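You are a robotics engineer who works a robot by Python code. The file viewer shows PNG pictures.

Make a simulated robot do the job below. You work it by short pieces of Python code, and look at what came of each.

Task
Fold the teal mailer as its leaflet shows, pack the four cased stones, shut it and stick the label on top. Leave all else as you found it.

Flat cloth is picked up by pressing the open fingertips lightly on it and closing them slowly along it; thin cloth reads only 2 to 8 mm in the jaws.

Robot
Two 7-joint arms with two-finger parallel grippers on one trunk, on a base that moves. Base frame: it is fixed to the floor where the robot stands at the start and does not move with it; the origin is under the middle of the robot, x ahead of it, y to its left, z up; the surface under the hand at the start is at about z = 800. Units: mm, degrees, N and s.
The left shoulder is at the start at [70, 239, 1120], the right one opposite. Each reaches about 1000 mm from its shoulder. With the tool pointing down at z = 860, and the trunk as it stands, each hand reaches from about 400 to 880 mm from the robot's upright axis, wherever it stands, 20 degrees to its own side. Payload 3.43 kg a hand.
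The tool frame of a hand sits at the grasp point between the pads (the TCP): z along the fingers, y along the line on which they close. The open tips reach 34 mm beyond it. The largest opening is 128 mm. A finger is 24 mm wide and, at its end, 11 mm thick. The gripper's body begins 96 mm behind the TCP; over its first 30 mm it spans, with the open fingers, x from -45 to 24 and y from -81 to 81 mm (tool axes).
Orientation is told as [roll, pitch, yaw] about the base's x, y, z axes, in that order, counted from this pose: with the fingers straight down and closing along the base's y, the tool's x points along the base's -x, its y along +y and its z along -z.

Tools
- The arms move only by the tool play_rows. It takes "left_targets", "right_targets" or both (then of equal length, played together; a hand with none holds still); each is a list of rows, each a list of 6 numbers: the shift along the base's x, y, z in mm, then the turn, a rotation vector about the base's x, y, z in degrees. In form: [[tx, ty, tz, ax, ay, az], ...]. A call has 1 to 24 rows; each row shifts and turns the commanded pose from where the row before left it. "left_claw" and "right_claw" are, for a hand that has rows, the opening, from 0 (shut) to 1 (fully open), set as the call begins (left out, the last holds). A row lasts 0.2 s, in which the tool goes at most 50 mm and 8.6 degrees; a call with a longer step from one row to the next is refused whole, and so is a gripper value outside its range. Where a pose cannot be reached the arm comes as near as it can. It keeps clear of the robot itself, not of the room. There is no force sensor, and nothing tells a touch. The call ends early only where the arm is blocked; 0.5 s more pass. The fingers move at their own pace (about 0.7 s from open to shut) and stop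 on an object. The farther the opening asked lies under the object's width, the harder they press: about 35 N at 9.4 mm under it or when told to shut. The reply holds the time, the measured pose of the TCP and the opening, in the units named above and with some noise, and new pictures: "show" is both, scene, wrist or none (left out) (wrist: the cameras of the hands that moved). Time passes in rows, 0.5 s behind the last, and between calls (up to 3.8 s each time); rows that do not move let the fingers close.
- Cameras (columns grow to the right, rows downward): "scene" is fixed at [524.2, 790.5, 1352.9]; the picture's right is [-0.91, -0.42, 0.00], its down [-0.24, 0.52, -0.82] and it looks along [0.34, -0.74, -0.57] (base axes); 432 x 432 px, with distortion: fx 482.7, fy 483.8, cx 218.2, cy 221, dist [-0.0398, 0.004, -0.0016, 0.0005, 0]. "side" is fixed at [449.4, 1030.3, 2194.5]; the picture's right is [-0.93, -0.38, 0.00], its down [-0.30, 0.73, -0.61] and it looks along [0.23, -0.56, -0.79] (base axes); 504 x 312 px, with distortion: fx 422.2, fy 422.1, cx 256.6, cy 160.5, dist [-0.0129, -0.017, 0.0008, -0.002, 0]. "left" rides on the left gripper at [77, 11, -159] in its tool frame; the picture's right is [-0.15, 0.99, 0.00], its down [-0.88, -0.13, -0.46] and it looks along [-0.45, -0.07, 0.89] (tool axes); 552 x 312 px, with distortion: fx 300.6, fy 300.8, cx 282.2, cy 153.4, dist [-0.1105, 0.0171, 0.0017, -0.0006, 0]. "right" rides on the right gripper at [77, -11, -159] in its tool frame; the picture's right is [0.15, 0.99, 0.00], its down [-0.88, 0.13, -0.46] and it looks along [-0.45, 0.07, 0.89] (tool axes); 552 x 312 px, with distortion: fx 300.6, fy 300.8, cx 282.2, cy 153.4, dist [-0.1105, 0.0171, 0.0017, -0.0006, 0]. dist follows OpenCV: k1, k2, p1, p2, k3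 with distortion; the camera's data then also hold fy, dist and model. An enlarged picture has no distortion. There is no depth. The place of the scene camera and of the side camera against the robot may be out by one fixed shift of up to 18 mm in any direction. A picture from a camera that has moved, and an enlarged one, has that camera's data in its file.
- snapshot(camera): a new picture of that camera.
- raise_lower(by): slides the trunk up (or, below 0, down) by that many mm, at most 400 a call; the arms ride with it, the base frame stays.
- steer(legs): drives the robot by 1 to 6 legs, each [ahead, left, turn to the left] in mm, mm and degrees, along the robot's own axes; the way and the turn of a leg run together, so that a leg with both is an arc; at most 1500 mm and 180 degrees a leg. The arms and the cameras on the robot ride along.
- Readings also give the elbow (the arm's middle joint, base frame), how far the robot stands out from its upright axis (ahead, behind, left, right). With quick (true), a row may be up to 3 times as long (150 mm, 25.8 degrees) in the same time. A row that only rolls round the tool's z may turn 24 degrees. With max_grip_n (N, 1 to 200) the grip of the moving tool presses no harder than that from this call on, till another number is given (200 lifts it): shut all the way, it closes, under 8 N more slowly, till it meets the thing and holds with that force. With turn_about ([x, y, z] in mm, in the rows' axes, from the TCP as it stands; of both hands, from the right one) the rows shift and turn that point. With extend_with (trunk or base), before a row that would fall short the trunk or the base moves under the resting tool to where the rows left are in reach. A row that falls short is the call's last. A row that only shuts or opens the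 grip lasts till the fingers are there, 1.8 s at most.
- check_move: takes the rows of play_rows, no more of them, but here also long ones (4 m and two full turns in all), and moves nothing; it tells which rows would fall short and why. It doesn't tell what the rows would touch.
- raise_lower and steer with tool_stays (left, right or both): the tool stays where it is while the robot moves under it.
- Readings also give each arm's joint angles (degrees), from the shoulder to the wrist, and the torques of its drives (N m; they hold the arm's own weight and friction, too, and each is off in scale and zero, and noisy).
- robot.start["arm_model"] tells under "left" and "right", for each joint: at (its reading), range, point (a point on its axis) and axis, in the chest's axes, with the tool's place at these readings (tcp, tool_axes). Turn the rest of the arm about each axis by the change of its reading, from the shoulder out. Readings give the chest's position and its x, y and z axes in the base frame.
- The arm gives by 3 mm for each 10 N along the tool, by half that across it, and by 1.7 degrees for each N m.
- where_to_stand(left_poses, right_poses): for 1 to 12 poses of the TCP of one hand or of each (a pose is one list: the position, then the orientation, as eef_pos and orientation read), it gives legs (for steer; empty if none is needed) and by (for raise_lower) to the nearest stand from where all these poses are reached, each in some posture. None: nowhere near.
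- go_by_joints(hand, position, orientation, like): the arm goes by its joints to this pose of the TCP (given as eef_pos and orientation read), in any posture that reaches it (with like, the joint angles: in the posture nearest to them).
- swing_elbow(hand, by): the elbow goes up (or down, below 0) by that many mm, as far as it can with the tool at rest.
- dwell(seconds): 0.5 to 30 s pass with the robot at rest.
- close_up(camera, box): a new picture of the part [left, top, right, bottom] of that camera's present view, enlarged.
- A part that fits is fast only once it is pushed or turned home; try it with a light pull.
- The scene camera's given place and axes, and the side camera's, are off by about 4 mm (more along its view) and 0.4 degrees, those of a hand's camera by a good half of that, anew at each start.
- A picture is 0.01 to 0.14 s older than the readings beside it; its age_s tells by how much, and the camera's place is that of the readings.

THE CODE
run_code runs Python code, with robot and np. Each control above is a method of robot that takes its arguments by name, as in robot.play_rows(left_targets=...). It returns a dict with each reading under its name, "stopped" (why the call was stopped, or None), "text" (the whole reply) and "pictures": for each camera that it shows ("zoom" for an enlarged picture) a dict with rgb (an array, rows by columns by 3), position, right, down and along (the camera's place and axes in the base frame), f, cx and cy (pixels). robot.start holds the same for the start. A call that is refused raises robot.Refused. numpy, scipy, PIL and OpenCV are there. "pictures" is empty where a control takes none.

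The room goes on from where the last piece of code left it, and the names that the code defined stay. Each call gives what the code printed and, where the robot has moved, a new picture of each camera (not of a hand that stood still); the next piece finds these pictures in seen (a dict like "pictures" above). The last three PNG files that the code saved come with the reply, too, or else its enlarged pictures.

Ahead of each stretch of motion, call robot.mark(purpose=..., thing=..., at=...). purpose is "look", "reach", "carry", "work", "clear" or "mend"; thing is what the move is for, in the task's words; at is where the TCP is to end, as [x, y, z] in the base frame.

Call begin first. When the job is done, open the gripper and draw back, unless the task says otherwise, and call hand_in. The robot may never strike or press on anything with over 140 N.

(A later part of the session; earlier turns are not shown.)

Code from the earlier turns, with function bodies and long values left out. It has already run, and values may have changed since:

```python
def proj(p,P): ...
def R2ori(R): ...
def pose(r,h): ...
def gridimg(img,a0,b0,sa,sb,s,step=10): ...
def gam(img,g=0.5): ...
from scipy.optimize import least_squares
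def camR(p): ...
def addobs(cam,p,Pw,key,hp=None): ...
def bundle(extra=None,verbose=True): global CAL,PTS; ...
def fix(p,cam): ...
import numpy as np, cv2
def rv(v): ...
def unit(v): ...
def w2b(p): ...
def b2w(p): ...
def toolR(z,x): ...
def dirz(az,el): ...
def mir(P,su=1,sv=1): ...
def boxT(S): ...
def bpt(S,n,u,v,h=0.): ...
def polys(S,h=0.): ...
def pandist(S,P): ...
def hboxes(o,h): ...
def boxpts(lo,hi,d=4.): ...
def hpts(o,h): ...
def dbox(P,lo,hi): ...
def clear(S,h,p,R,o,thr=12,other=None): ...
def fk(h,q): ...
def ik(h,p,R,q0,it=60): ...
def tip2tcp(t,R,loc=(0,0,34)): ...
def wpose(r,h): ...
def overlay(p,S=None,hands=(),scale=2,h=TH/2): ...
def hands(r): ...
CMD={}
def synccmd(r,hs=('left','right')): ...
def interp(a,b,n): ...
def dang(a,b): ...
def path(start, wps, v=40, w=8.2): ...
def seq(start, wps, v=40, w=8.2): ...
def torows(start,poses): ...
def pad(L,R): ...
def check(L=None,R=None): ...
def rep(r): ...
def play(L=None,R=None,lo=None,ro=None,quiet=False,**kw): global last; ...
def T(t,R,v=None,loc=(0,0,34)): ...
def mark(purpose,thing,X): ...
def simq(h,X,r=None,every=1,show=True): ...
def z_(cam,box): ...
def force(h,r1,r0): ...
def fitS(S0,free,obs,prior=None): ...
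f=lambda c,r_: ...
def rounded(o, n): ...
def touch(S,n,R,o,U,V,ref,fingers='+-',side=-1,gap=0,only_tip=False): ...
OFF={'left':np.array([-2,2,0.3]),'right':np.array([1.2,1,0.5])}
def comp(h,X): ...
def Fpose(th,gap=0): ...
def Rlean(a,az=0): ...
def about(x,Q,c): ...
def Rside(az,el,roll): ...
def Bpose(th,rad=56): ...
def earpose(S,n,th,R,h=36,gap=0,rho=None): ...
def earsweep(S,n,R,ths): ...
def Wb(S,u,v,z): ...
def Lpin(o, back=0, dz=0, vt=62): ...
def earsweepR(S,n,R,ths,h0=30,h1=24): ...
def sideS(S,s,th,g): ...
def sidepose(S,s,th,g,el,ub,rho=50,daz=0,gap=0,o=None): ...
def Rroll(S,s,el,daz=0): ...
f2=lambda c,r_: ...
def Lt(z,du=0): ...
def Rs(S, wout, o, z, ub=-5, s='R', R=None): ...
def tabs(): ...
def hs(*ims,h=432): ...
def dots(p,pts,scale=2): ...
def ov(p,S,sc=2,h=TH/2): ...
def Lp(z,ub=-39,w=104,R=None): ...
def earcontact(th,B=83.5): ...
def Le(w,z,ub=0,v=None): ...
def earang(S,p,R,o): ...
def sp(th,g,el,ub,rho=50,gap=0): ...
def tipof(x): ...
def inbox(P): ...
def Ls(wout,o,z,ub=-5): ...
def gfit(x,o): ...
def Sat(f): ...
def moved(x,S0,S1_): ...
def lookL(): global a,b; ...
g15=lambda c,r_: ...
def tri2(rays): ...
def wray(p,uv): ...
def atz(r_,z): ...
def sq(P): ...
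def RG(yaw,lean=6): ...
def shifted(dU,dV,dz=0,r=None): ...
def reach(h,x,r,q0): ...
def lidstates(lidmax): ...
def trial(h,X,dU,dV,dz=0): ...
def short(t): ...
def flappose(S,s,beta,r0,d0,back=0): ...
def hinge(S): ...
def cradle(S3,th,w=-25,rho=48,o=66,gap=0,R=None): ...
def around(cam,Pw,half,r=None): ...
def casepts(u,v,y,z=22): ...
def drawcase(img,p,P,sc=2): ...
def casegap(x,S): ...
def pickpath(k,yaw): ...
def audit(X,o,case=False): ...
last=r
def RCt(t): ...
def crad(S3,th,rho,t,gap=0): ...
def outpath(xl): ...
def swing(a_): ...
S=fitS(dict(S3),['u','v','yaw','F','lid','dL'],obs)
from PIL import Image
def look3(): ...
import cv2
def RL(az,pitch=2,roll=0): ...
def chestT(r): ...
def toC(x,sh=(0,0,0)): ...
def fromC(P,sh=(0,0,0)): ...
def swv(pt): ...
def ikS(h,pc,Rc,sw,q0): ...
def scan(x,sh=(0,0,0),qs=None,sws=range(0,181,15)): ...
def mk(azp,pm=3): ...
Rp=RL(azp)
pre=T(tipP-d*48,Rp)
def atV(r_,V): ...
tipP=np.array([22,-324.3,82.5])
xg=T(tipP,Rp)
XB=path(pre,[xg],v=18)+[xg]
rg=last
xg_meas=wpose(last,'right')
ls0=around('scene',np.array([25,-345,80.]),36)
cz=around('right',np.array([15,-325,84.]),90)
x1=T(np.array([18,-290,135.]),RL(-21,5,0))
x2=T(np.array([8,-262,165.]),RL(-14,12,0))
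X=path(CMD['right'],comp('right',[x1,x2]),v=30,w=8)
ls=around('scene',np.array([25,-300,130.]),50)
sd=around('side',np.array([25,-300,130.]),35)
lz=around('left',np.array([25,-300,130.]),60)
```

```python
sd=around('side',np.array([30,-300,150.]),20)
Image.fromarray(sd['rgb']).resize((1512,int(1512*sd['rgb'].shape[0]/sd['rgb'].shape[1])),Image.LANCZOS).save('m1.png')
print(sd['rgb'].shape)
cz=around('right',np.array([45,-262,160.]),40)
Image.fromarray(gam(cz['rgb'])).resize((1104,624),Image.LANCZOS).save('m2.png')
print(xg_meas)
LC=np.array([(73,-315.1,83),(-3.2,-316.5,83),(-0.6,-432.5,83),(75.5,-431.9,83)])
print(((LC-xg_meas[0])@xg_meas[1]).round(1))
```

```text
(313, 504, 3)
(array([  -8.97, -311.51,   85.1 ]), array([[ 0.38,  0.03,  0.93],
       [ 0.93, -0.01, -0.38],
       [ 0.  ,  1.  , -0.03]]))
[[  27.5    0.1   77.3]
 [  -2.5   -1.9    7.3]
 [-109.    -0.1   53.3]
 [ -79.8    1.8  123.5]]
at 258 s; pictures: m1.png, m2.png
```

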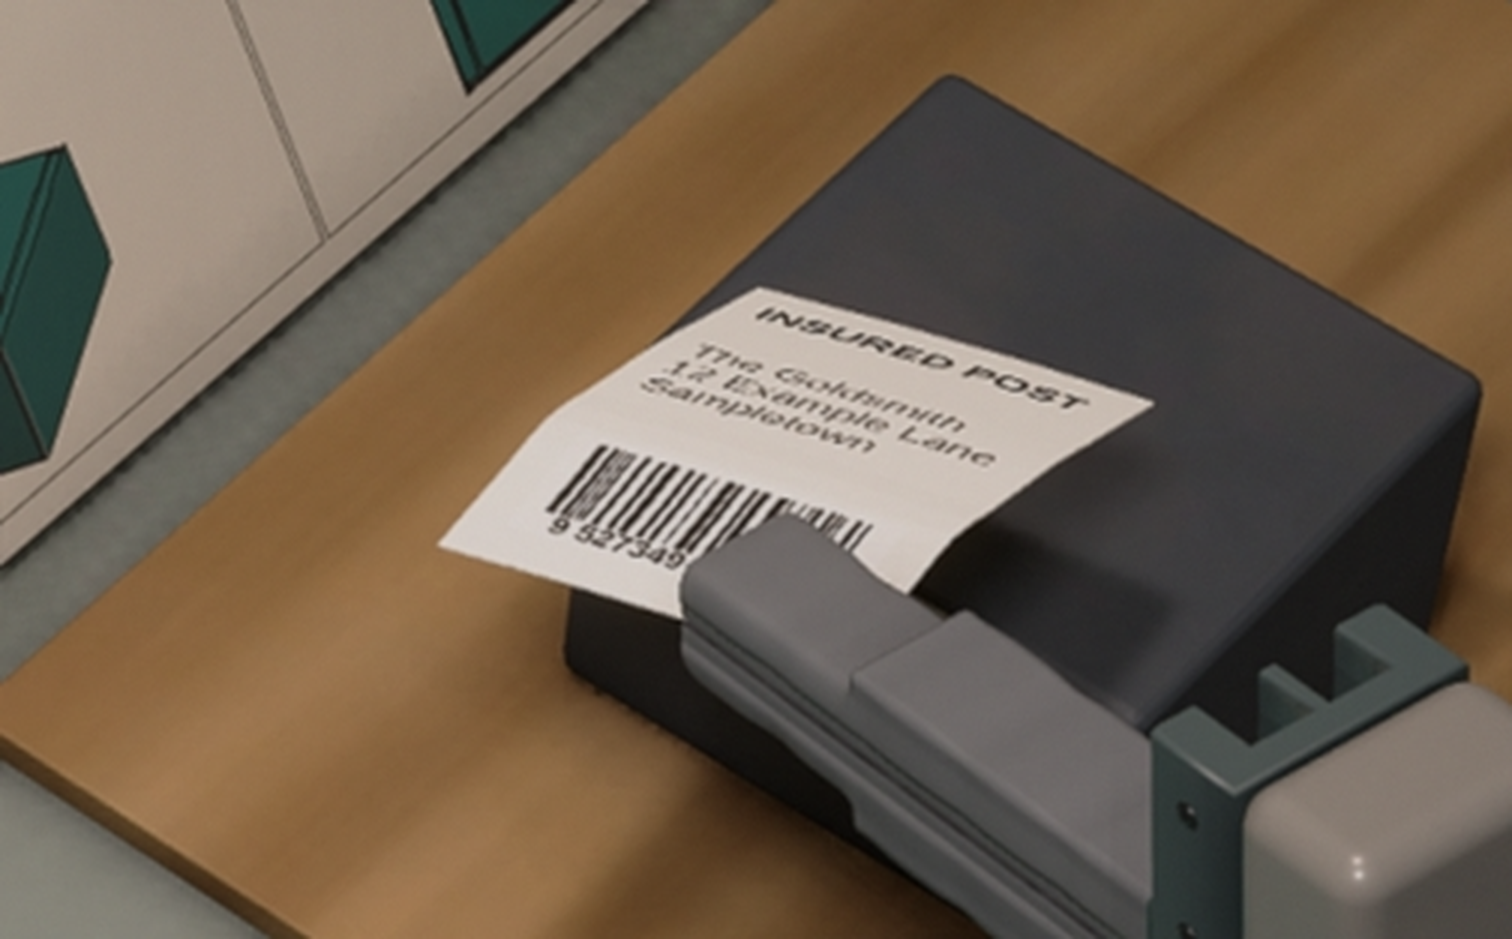

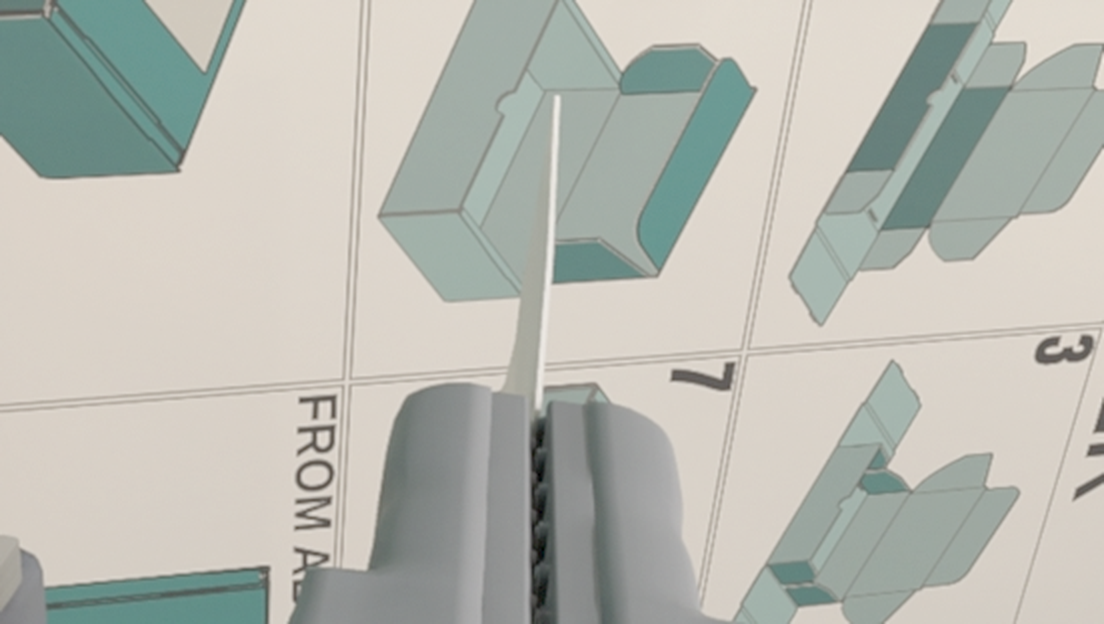

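```python
LW,LL=76.2,116.0
def labpts(hx,prm,ss=None,L1=LL/3):
    # returns function (s along length from barcode end, t from B side) -> W
    bx,bz,ang,a1,a2=prm[:5]
    ex=np.array([np.sin(np.radians(ang)),0,np.cos(np.radians(ang))]); el=np.array([-ex[2],0,ex[0]]); n=np.array([0,1.,0])
    B=np.array([bx,0,bz])
    def F(s,t):
        p=B+ex*t; a=0; rem=s
        for k,(Ls,da) in enumerate(((L1,0),(LL/3,a1),(1e9,a2))):
            a+=da; m=min(rem,Ls); p=p+m*(el*np.cos(np.radians(a))-n*np.sin(np.radians(a))); rem-=m
            if rem<=0: break
        return hx[0]+hx[1]@p
    return F
hx=wpose(last,'right')
obsL=[(sd,f(440,545),0,LW,.5),(sd,f(548,418),LL/3,LW,.3),(sd,f(760,287),LL,LW,.5),(sd,f(1155,403),LL,0,.5),(sd,f(955,540),LL/3,0,.3),(ls,f2(190,357),0,LW,1),(ls,f2(265,308),LL/3,LW,.5),(cz,f2(557,96),0,LW,2)]
def fitL(hx,obs,p0,w0=(.3,.3,.5,.01,.01)):
    def res(x):
        F=labpts(hx,x); r=[]
        for p,uv,s,t,w in obs:
            c_,d_=wray(p,uv); r+=list(w*np.cross(F(s,t)-c_,d_))
        return np.r_[r,(np.array(x)-p0)*w0]
    s=least_squares(res,p0); print(s.x.round(1),[round(float(np.linalg.norm(v)/o_[4]),1) for v,o_ in zip(s.fun[:3*len(obs)].reshape(-1,3),obs)]); return s.x
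PL=fitL(hx,obsL,np.array([-2.5,7.3,23.2,20,5]))
F=labpts(hx,PL); print([F(s,t).round(1) for s,t in ((0,LW),(0,0),(LL,0),(LL,LW))])
```

```text
[-1.1  5.5 22.9 16.8  0.6] [2.0, 1.0, 0.4, 0.4, 1.3, 1.0, 1.1, 1.6]
[array([  55.5, -243.3,  157.7]), array([ -18.4, -255.4,  172. ]), array([  -6.6, -365.2,  140.6]), array([  67.3, -353.2,  126.3])]
at 258 s; pictures: none, as the robot has not moved
```

```python
def Rlab(tau,prm,cross=0):
    ang=np.radians(prm[2]); ex=np.array([np.sin(ang),0,np.cos(ang)]); el=np.array([-ex[2],0,ex[0]]); n=np.array([0,1.,0])
    Q=rv([0,0,S['yaw']])@rv([0,tau,0])@rv([-cross,0,0])
    return Q@np.stack([[0,1.,0],[1.,0,0],[0,0,1.]],1)@np.stack([ex,el,n],1).T
def Plab(ub,w,z,tau,prm,cross=0):
    R=Rlab(tau,prm,cross); return (Wb(S,ub,w,z)-R@np.array([prm[0],0,prm[1]]),R)
hov=Plab(-53,-58.2,128,6,PL)
print(tipof(hov).round(1),hov[1].round(2))
Wc=[T(np.array([-6,-215,172.]),RL(10,27,0)),T(np.array([-18,-160,168.]),RL(40,25,2)),T(np.array([-23,-118,145.]),RL(61,10,5)),hov]
XR=path(CMD['right'],comp('right',Wc),v=45,w=8.0)
fin=Plab(-56,-58.2,95,10,PL)
print(len(XR),short(trial('right',XR+[fin],0,0)))
simq('right',XR+[fin])
for x in XR+[fin]:
    F=labpts(x,[*PL[:3],22,4]); P=np.array([F(s,t) for s in (0,LL/3,LL) for t in (0,LW)])
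    print(tipof(x).round(0),'label low',P[P[:,2].argmin()].round(0),clear(S,'right',x[0],x[1],1,thr=15))
RP=toolR([0,0,-1],[1,0,0]); RP=rv([0,0,S['yaw']])@RP
lh=T(Wb(S,45,10,165),RP)
XL=interp(CMD['left'],lh,len(XR)); print(len(XL),short(trial('left',XL+[T(Wb(S,39,-20,75),RP),T(Wb(S,-39,-20,75),RP)],0,0)))
simq('left',XL+[T(Wb(S,39,-20,75),RP),T(Wb(S,-39,-20,75),RP)],every=2)
```

```text
[ -22.4 -104.2  127. ] [[-0.92  0.1   0.38]
 [ 0.38  0.    0.92]
 [ 0.1   0.99 -0.04]]
12 ok
0 [ 123.   16. -127.  130. -146.   92.   42.] 0.0 0.0 [-241. -482.  452.]
1 [ 120.   23. -120.  131. -147.   87.   31.] 0.0 0.0 [-243. -527.  429.]
2 [ 116.   28. -113.  131. -145.   81.   20.] 0.0 0.0 [-248. -564.  405.]
3 [ 112.   33. -107.  131. -144.   75.   10.] 0.0 0.0 [-251. -592.  378.]
4 [ 107.   37. -101.  131. -145.   70.    1.] 0.0 0.0 [-254. -616.  340.]
5 [ 100.   40.  -94.  130. -145.   63.   -9.] 0.0 0.0 [-258. -635.  303.]
6 [  95.   42.  -88.  128. -142.   56.  -19.] 0.0 0.0 [-263. -647.  272.]
7 [  87.   43.  -82.  127. -140.   48.  -29.] 0.0 0.0 [-268. -655.  229.]
8 [  77.   43.  -74.  124. -139.   41.  -39.] 0.0 0.0 [-276. -658.  178.]
9 [  70.   43.  -69.  121. -133.   32.  -51.] 0.0 0.0 [-285. -656.  140.]
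10 [  67.   42.  -69.  117. -124.   21.  -64.] 0.0 0.0 [-290. -654.  121.]
11 [  73.   43.  -84.  111. -108.    2.  -79.] 0.0 0.0 [-281. -655.  149.]
12 [  72.   43.  -86.  110. -105.    0.  -81.] 0.0 0.0 [-282. -653.  140.]
[   5. -250.  168.] label low [  67. -332.  115.] []
[   1. -237.  170.] label low [  68. -311.  112.] []
[  -3. -225.  172.] label low [  67. -291.  109.] []
[  -7. -211.  173.] label low [  68. -268.  107.] []
[ -10. -196.  172.] label low [  73. -242.  105.] []
[ -13. -182.  171.] label low [  75. -215.  104.] []
[ -17. -167.  170.] label low [  75. -188.  103.] []
[ -19. -154.  165.] label low [  76. -160.  101.] []
[ -20. -140.  158.] label low [  77. -132.   97.] []
[ -22. -128.  151.] label low [  76. -104.   95.] []
[ -23. -116.  142.] label low [ 74. -78.  93.] []
[ -23. -105.  128.] label low [  73. -131.   87.] []
[ -26. -104.   93.] label low [ 66. -54.  45.] [('tip-', 'F', 10.7), ('tip-', 'lid', 5.7), ('tip-', 'tuck', 10.5), ('fin-', 'F', 4.7), ('fin-', 'lid', 3.3), ('fin-', 'tuck', 4.5), ('fin-', 'eFR', 5.5), ('fin-', 'dR', 7.7), ('fin-', 'oR', 2.5), ('fin-', 'sR', 2.1), ('fin-', 'iR', 2.1)]
12 ok
0 [ 115.   50. -105.   87.  -62.   70.  -26.] 0.0 0.0 [-329.  401.  358.]
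2 [ 112.   45. -100.   87.  -69.   75.   -7.] 0.0 0.0 [-300.  372.  357.]
4 [111.  39. -98.  84. -72.  79.   8.] 0.0 0.0 [-271.  334.  365.]
6 [111.  31. -99.  79. -73.  83.  21.] 0.0 0.0 [-247.  288.  377.]
8 [ 112.   24. -101.   71.  -71.   87.   31.] 0.0 0.0 [-227.  234.  390.]
10 [ 113.   15. -104.   60.  -67.   91.   39.] 0.0 0.0 [-212.  171.  397.]
12 [ 106.   10. -106.   60.  -70.   87.   48.] 0.0 0.0 [-191.  135.  351.]
13 [ 109.   17. -105.   82.  -71.   84.   62.] 0.0 0.0 [-205.  188.  369.]
at 258 s; pictures: scene, side
```

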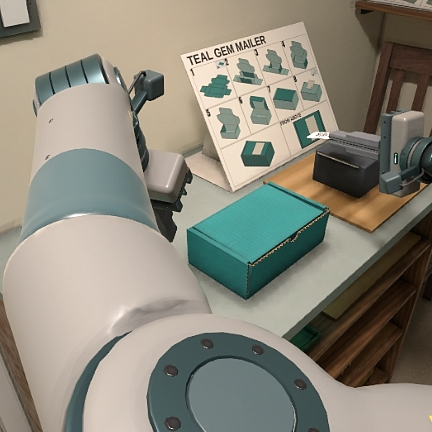

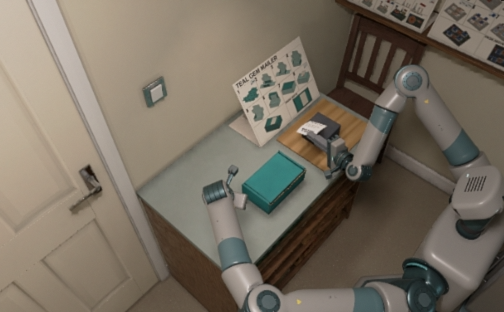

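```python
hov=Plab(-53,-58.2,136,6,PL)
Wc=[T(np.array([-6,-215,176.]),RL(10,27,0)),T(np.array([-18,-160,174.]),RL(40,25,2)),T(np.array([-23,-118,152.]),RL(61,10,5)),hov]
XR=path(CMD['right'],comp('right',Wc),v=45,w=8.0); XR+=[XR[-1]]
lh=T(Wb(S,42,-5,168),RP)
XL=interp(CMD['left'],comp('left',[lh])[0],len(XR)-1); XL+=[XL[-1]]
print(short(trial('right',XR,0,0)),short(trial('left',XL,0,0)))
for xl_,xr_ in zip(XL,XR):
    c_=clear(S,'left',xl_[0],xl_[1],34,thr=25,other=('right',xr_[0],xr_[1],1))
    if c_: print(c_)
mark('carry','label',hov)
r=play(L=XL,R=XR,lo=34)
def lookL(Pw,hs_=50,hl=110):
    global ls,lz,sd,cz
    ls=around('scene',Pw,hs_); lz=around('left',Pw,hl); sd=around('side',Pw,28); cz=around('right',Pw,100)
    Image.fromarray(gam(ls['rgb'])).resize((864,864),Image.LANCZOS).save('m1.png')
    Image.fromarray(np.vstack([cv2.resize(gam(lz['rgb']),None,fx=2,fy=2,interpolation=cv2.INTER_CUBIC)])).save('m2.png')
    Image.fromarray(cv2.resize(gam(cz['rgb']),None,fx=2,fy=2,interpolation=cv2.INTER_CUBIC)).save('m3.png')
lookL(Wb(S,0,-20,95),55,155)
```

```text
ok ok
left tip [ 61.7 -77.3 168.3] err [0.4 0.4 0.3] rot [0.1 0.1 0. ] open 34.2 q [121, 6, -125, 55, -47, 85, 38] elb [-225.  108.  445.]
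right tip [ -22.3 -104.1  135.7] err [ 0.6  1.4 -0.5] rot [0.1 0.3 0. ] open 0.2 q [76, 43, -86, 112, -165, 2, -21] elb [-277. -655.  166.]
t 261.5 stopped None chest [-669. -149.  244.]
at 261 s; pictures: scene, right, left, side, m1.png, m2.png, m3.png
```

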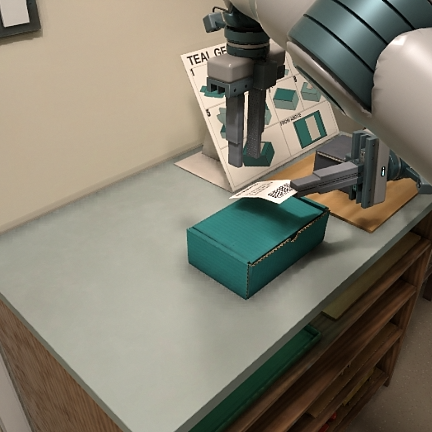

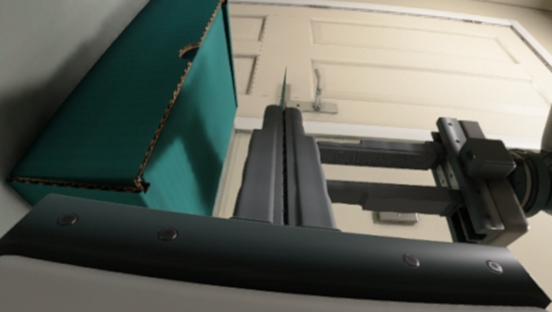

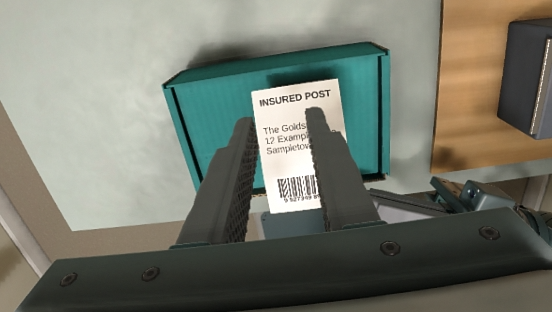

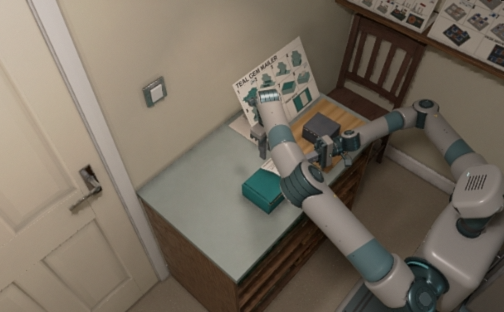

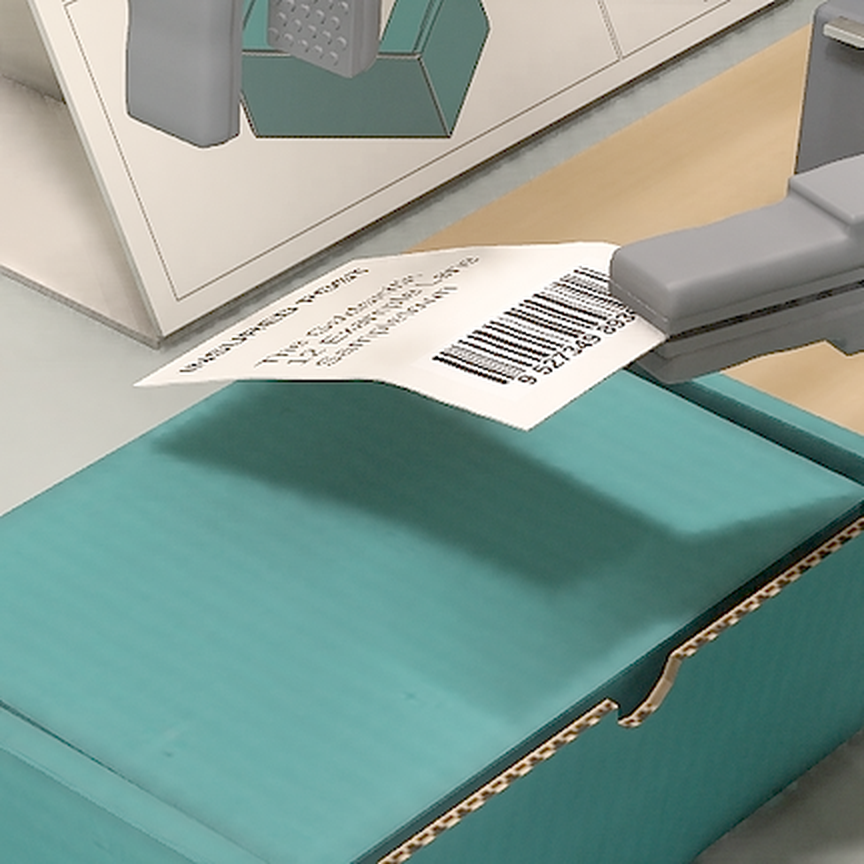

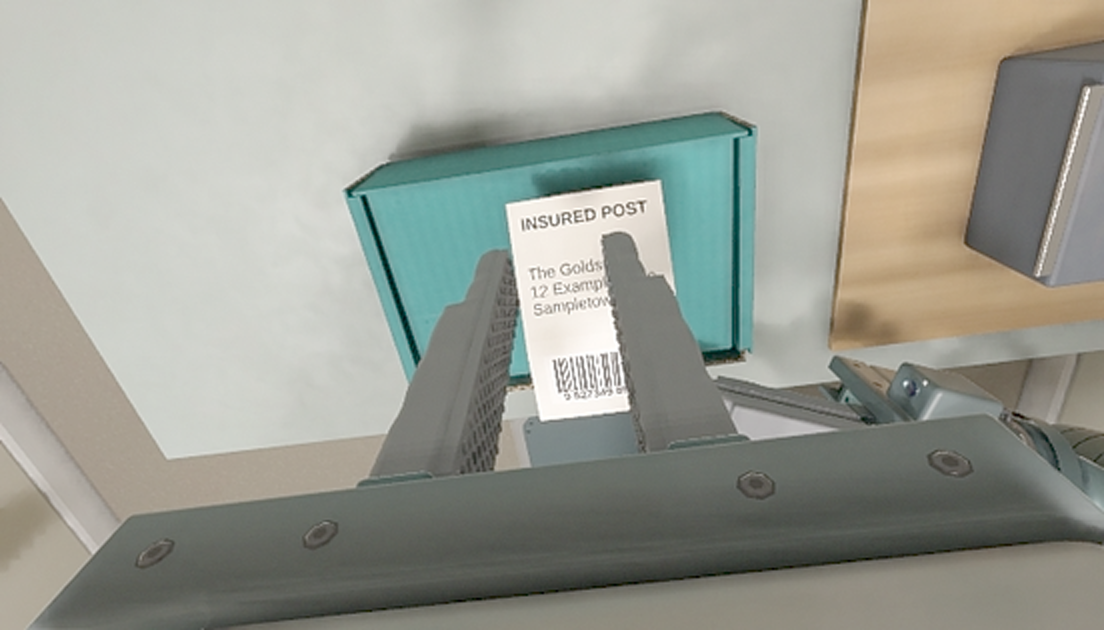

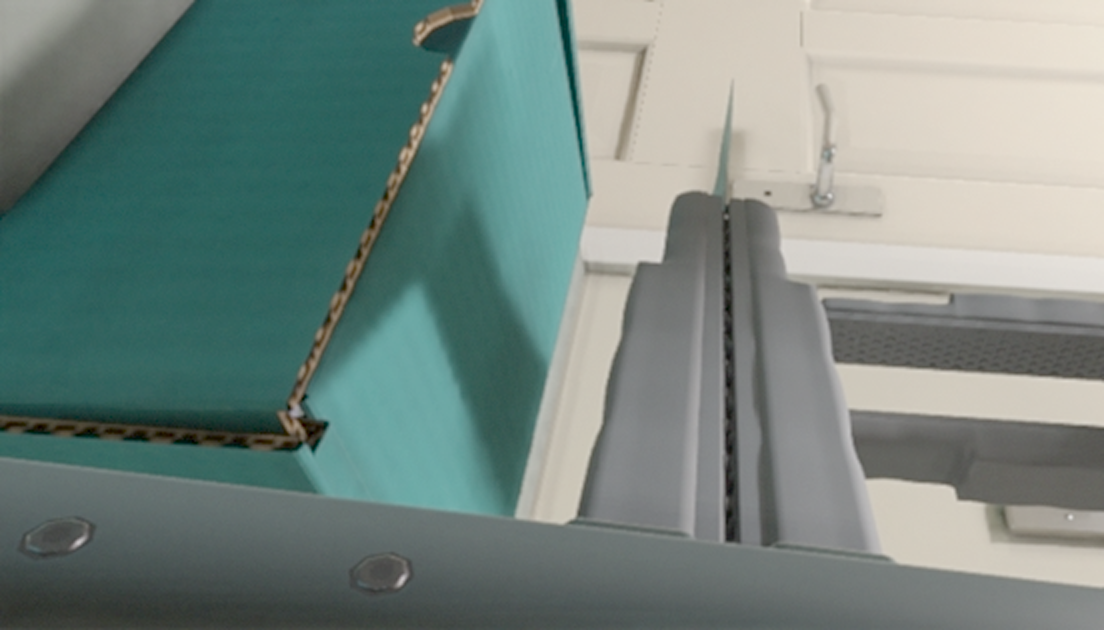

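```python
hx=wpose(last,'right')
obsL=[(lz,f2(505,204),LL,LW,1.5),(lz,f2(661,180),LL,0,1.5),(lz,f2(539,420),0,LW,1.5),(ls,f2(133,385),LL,LW,1),(ls,f2(526,430),0,LW,1),(ls,f2(380,380),LL/3,LW,.5),(ls,f2(607,242),LL/3,0,.3),(cz,f2(733,80),0,LW,1.5)]
PL2=fitL(hx,obsL,np.array([-1.5,6,23,17,2]),w0=(.1,.1,.1,.01,.01))
F=labpts(hx,PL2); print([inbox(F(s,t)).round(1) for s,t in ((0,LW),(0,0),(LL,0),(LL,LW))])
lz2=around('left',Wb(S,0,0,76),75)
Image.fromarray(ov(lz2,S,3)).save('m1.png')
s2=around('scene',Wb(S,0,0,50),75)
Image.fromarray(ov(s2,S,3)).save('m2.png')
```

```text
[ 1.5  7.9 22.7  5.  23.8] [0.8, 0.6, 1.1, 1.4, 1.6, 1.5, 2.8, 0.8]
[array([-54.1,  21.4, 137. ]), array([-54.3, -54.8, 136.9]), array([ 53.7, -55.1, 102.9]), array([ 53.9,  21.1, 103. ])]
at 261 s; pictures: m1.png, m2.png
```

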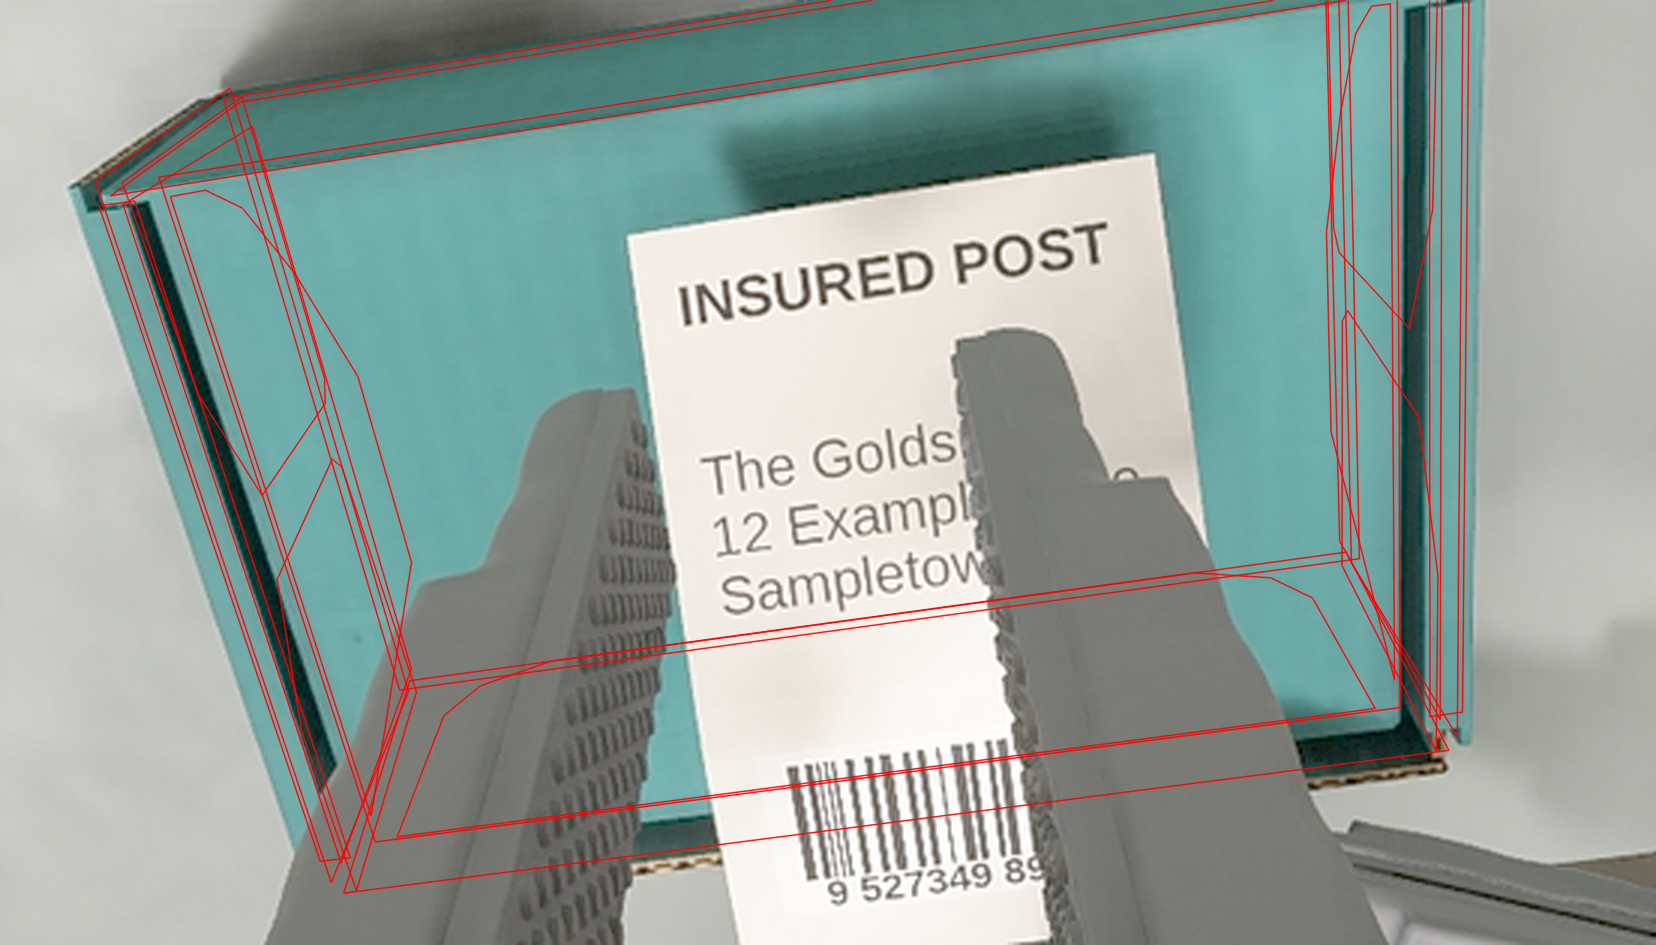

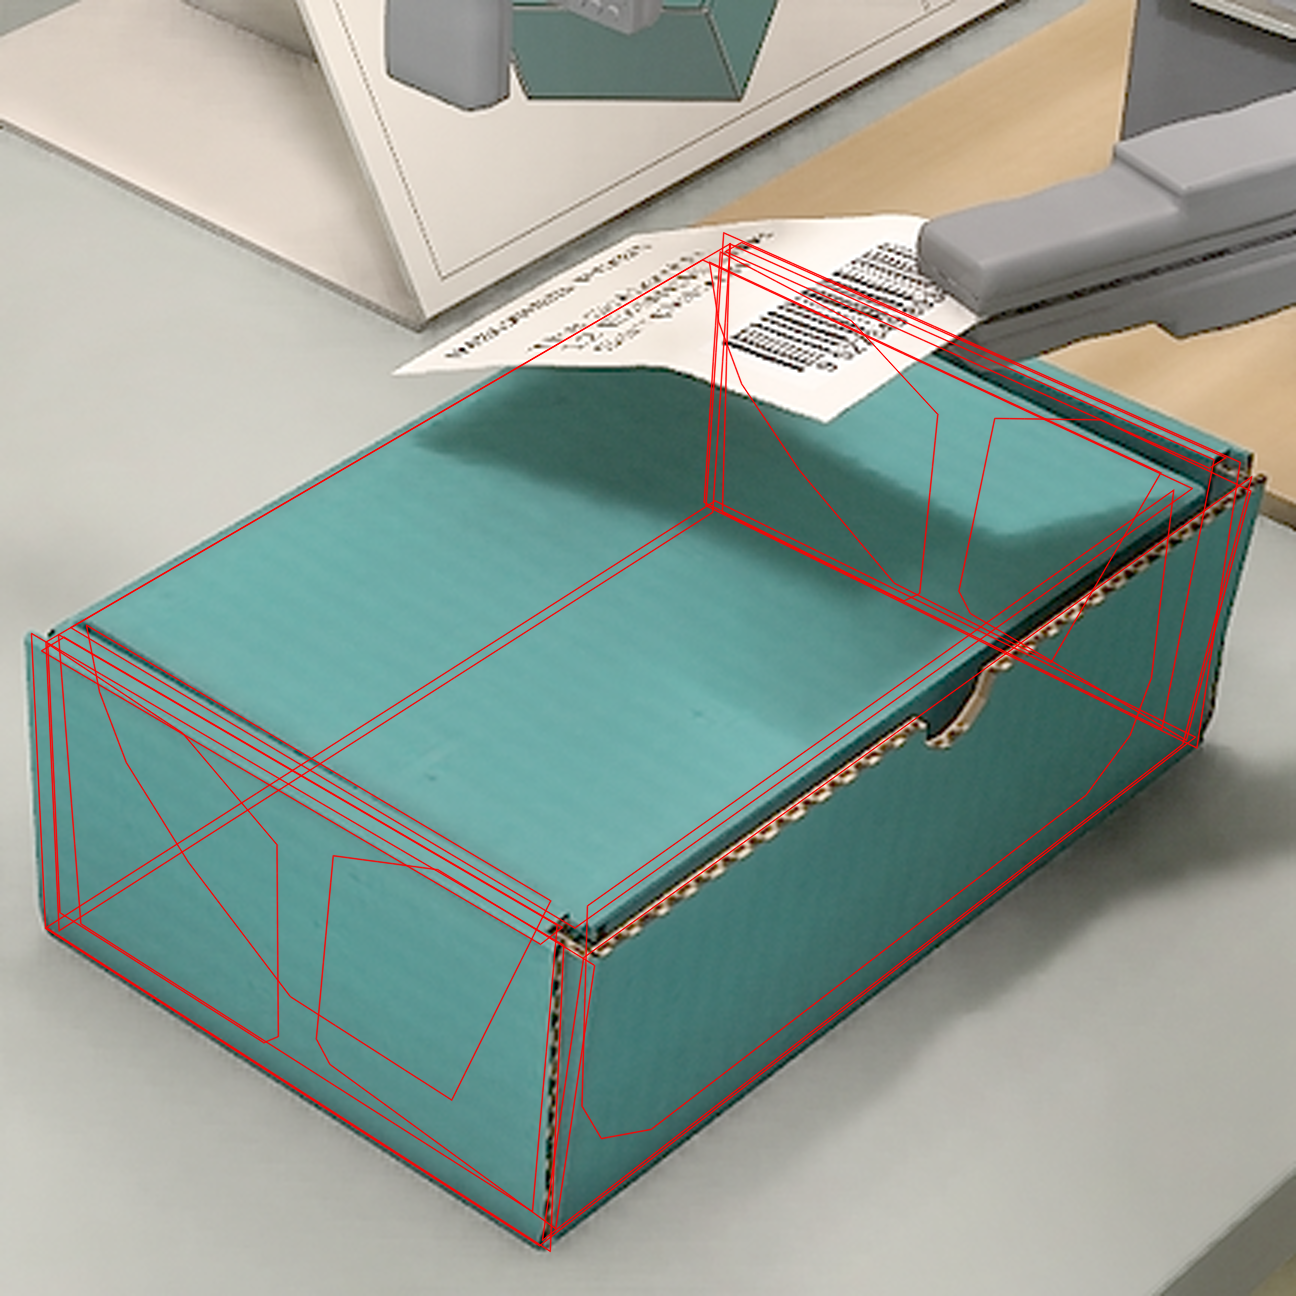

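```python
for n,rs in dict(D=[wray(lz2,f(627,235)),wray(s2,f(393,375))],A=[wray(lz,f2(539,420)),wray(s2,f(828,422)),wray(cz,f2(733,80))],C=[wray(lz2,f(1155,153)),wray(s2,f(640,233))]).items():
    P,e=tri2(rs); print(n,inbox(P).round(1),round(e,1))
for w_ in (19,21): 
    c_,d_=wray(s2,f(668,368)); k=(Wb(S,-15,w_,0)[1]-c_[1])/d_[1]; print('J',inbox(c_+k*d_).round(1))
for uv in [(150,202),(1406,8),(1398,728)]:
    print(inbox(atz(wray(lz2,f(*uv)),75.5)).round(1))
obsL=[(lz2,f(627,235),LL,LW,1.5),(lz2,f(1155,153),LL,0,1.5),(lz,f2(539,420),0,LW,1.5),(s2,f(393,375),LL,LW,1),(s2,f(828,422),0,LW,1),(cz,f2(733,80),0,LW,1.5)]
for L1 in (LL/3,LL/2,45):
    def res(x):
        F=labpts(hx,[*x,0],L1=L1); r=[]
        for p,uv,s,t,w in obsL+[(s2,f(668,368),L1,LW,1)]:
            c_,d_=wray(p,uv); r+=list(w*np.cross(F(s,t)-c_,d_))
        return r
    s_=least_squares(res,[-1.5,6,23,17]); print(round(L1,1),s_.x.round(1),np.linalg.norm(s_.fun.reshape(-1,3),axis=1).round(1))
```

```text
D [ 53.2  21.  102.4] 0.8
A [-54.1  21.1 137.5] 1.4
C [ 53.2 -56.2 102.6] 1.0
J [-16.  19. 133.]
J [-17.6  21.  134.6]
[63.8 99.6 75.5]
[ 63.2 -98.7  75.5]
[-65.2 -96.4  75.5]
38.7 [ 2.4  7.4 22.6 17.7] [1.6 0.3 1.8 1.4 1.8 1.9 1.5]
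58.0 [ 2.1  5.9 23.3 21.3] [ 2.3  1.4  4.7  1.3  2.3  2.4 14.8]
45 [ 2.2  6.9 22.9 18.7] [1.2 0.2 2.8 1.  1.8 2.1 5.3]
at 261 s; pictures: none, as the robot has not moved
```

```python
PL3=np.array([2.4,7.4,22.7,17.7,0])
F=labpts(hx,PL3); print([inbox(F(s,t)).round(1) for s,t in ((0,LW),(0,0),(LL,0),(LL,LW))])
OFF['right']=np.array([0.5,1.4,-0.5]); OFF['left']=np.array([0.5,0.5,0.2])
wB=-57.6
XR=[Plab(-51.8,wB,122,6,PL3),Plab(-50.3,wB,112,6,PL3),Plab(-52.5,wB,106,7,PL3),Plab(-54.6,wB,101,8.5,PL3),Plab(-55.8,wB,96,10,PL3)]; XR+=[XR[-1]]
XR=comp('right',XR)
print(short(trial('right',XR,0,0)))
lh2=T(Wb(S,39,-19.6,104),RP)
XL=interp(CMD['left'],comp('left',[lh2])[0],5); XL+=[XL[-1]]
print(short(trial('left',XL,0,0)))
for xl_,xr_ in zip(XL,XR):
    print(clear(S,'left',xl_[0],xl_[1],34,thr=25,other=('right',xr_[0],xr_[1],1)),[c for c in clear(S,'right',xr_[0]+OFF['right'],xr_[1],1,thr=5)])
```

```text
[array([-55.1,  21.2, 137.1]), array([-55.3, -55. , 137. ]), array([ 53.8, -55.3, 101.4]), array([ 54. ,  20.9, 101.4])]
ok
ok
[] []
[] []
[] []
[] []
[] [('fin-', 'lid', 3.8), ('fin-', 'oR', 2.9), ('fin-', 'sR', 2.1), ('fin-', 'iR', 2.1)]
[] [('fin-', 'lid', 3.8), ('fin-', 'oR', 2.9), ('fin-', 'sR', 2.1), ('fin-', 'iR', 2.1)]
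at 261 s; pictures: scene, side
```

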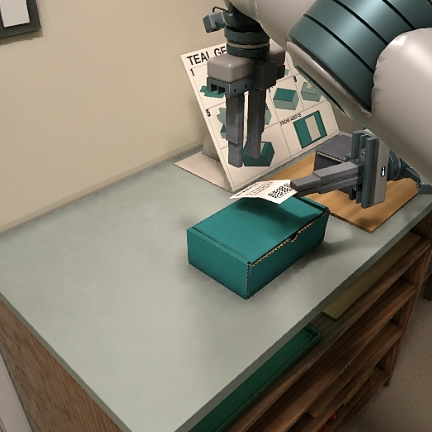

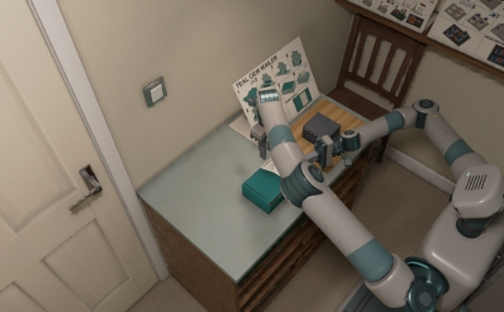

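```python
XR=comp('right',[Plab(-52.5,wB,125,6,PL3),Plab(-50.7,wB,115.5,6,PL3)]); XR+=[XR[-1]]
lh2=T(Wb(S,40,-19.6,128),RP)
XL=interp(CMD['left'],comp('left',[lh2])[0],2); XL+=[XL[-1]]
mark('carry','label',XR[-1])
r=play(L=XL,R=XR)
lz2=around('left',Wb(S,10,-10,76),85); s2=around('scene',Wb(S,0,-15,85),45)
def drawlab(p,sc=2,z=75.8,wc=-19.6):
    img=cv2.resize(gam(p['rgb']),None,fx=sc,fy=sc,interpolation=cv2.INTER_CUBIC)
    P=np.array([Wb(S,u_,wc+w_,z-(58-u_)*0.014) for u_,w_ in ((58,38.1),(58,-38.1),(-58,-38.1),(-58,38.1))])
    uv=(proj(p,w2b(P))+.5)*sc-.5
    cv2.polylines(img,[(uv*16).astype(np.int32)],True,(255,0,0),1,cv2.LINE_AA,4); return img
Image.fromarray(drawlab(lz2)).save('m1.png'); Image.fromarray(drawlab(s2)).save('m2.png')
```

```text
left tip [ 60.9 -90.6 129. ] err [1.  1.3 1.2] rot [0.2 0.1 0. ] open 34.2 q [118, 5, -126, 58, -49, 81, 40] elb [-217.  109.  432.]
right tip [ -16.6 -106.7  113.6] err [ 1.5  1.3 -1.1] rot [ 0.   0.3 -0.1] open 0.2 q [73, 43, -86, 110, -165, 0, -23] elb [-281. -654.  150.]
t 262.3 stopped None chest [-669. -150.  244.]
at 262 s; pictures: scene, right, left, side, m1.png, m2.png
```

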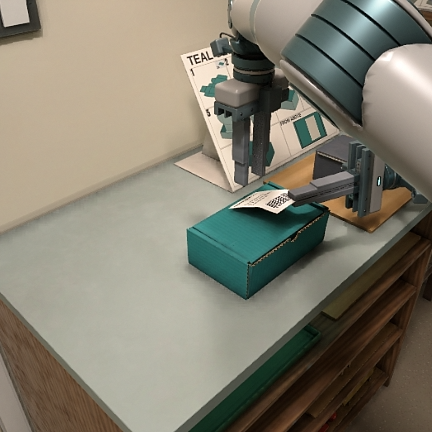

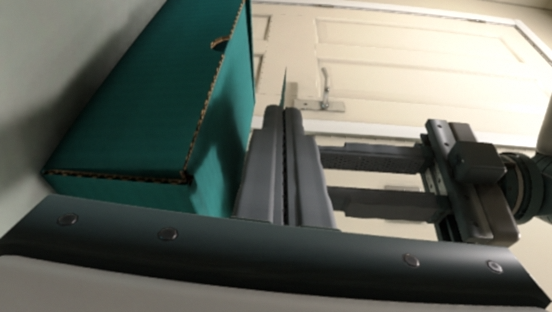

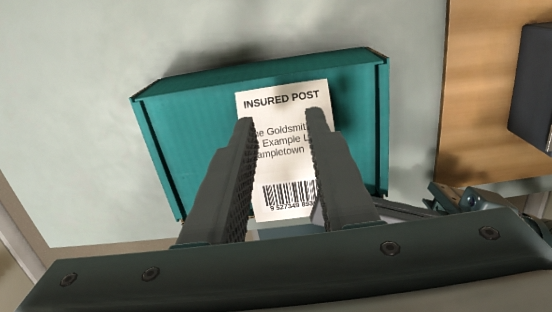

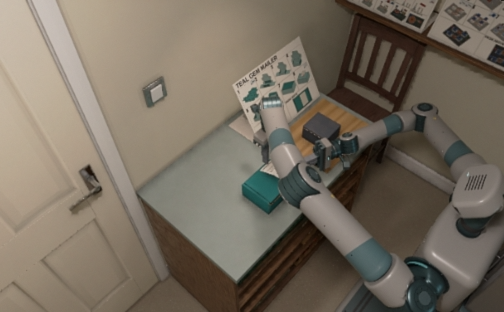

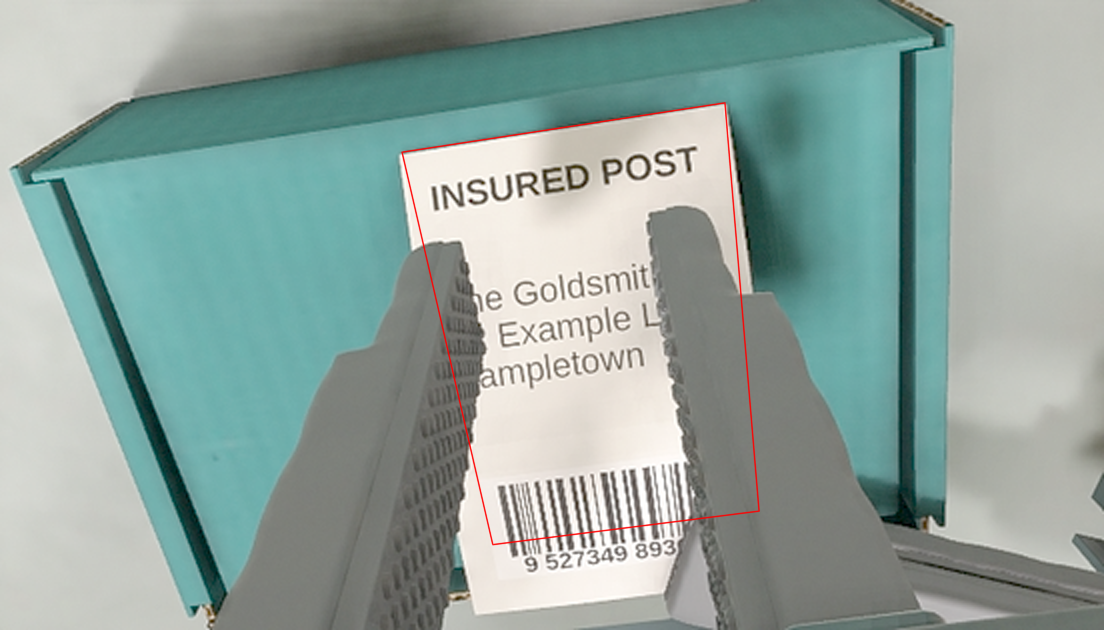

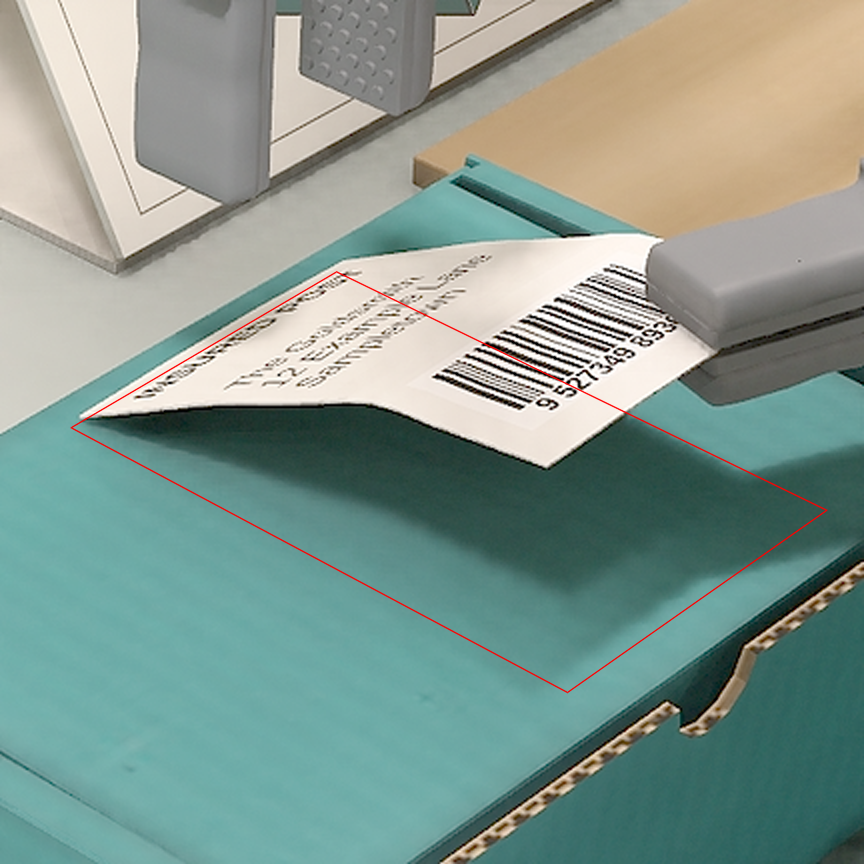

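```python
XR=comp('right',[Plab(-50.8,wB,111.5,6,PL3),Plab(-52.8,wB,106.5,7.5,PL3),Plab(-54.8,wB,102,9.3,PL3),Plab(-56.2,wB,98.3,11,PL3)]); XR+=[XR[-1]]*4
zs_=[120,111,102,92,82,76,72.5,72.5]
XL=comp('left',[T(Wb(S,40,-19.8,z),RP) for z in zs_])
print(short(trial('right',XR,0,0)),short(trial('left',XL,0,0)))
r0_=last
mark('work','label: press onto the lid',XL[-1])
r=play(L=XL,R=XR)
print(force('left',last,r0_),force('right',last,r0_))
lz2=around('left',Wb(S,10,-10,76),110); s2=around('scene',Wb(S,0,-15,85),45); cz=around('right',Wb(S,-20,-15,85),90)
Image.fromarray(drawlab(lz2)).save('m1.png'); Image.fromarray(drawlab(s2)).save('m2.png'); Image.fromarray(drawlab(cz)).save('m3.png')
```

```text
ok ok
left tip [ 60.1 -92.2  75.7] err [0.  0.1 3.4] rot [-0.1 -0.2  0. ] open 34.2 q [114, 7, -124, 61, -54, 77, 43] elb [-206.  118.  401.]
right tip [ -23.2 -107.1   95.5] err [ 0.6  1.  -0.8] rot [-0.2  0.  -0.1] open 0.2 q [74, 43, -88, 111, -162, 0, -22] elb [-281. -655.  151.]
t 264.2 stopped None chest [-671. -148.  242.]
[ 0.  -0.6 -5.9] [-2.   0.2  0.6]
at 264 s; pictures: scene, right, left, side, m1.png, m2.png, m3.png
```

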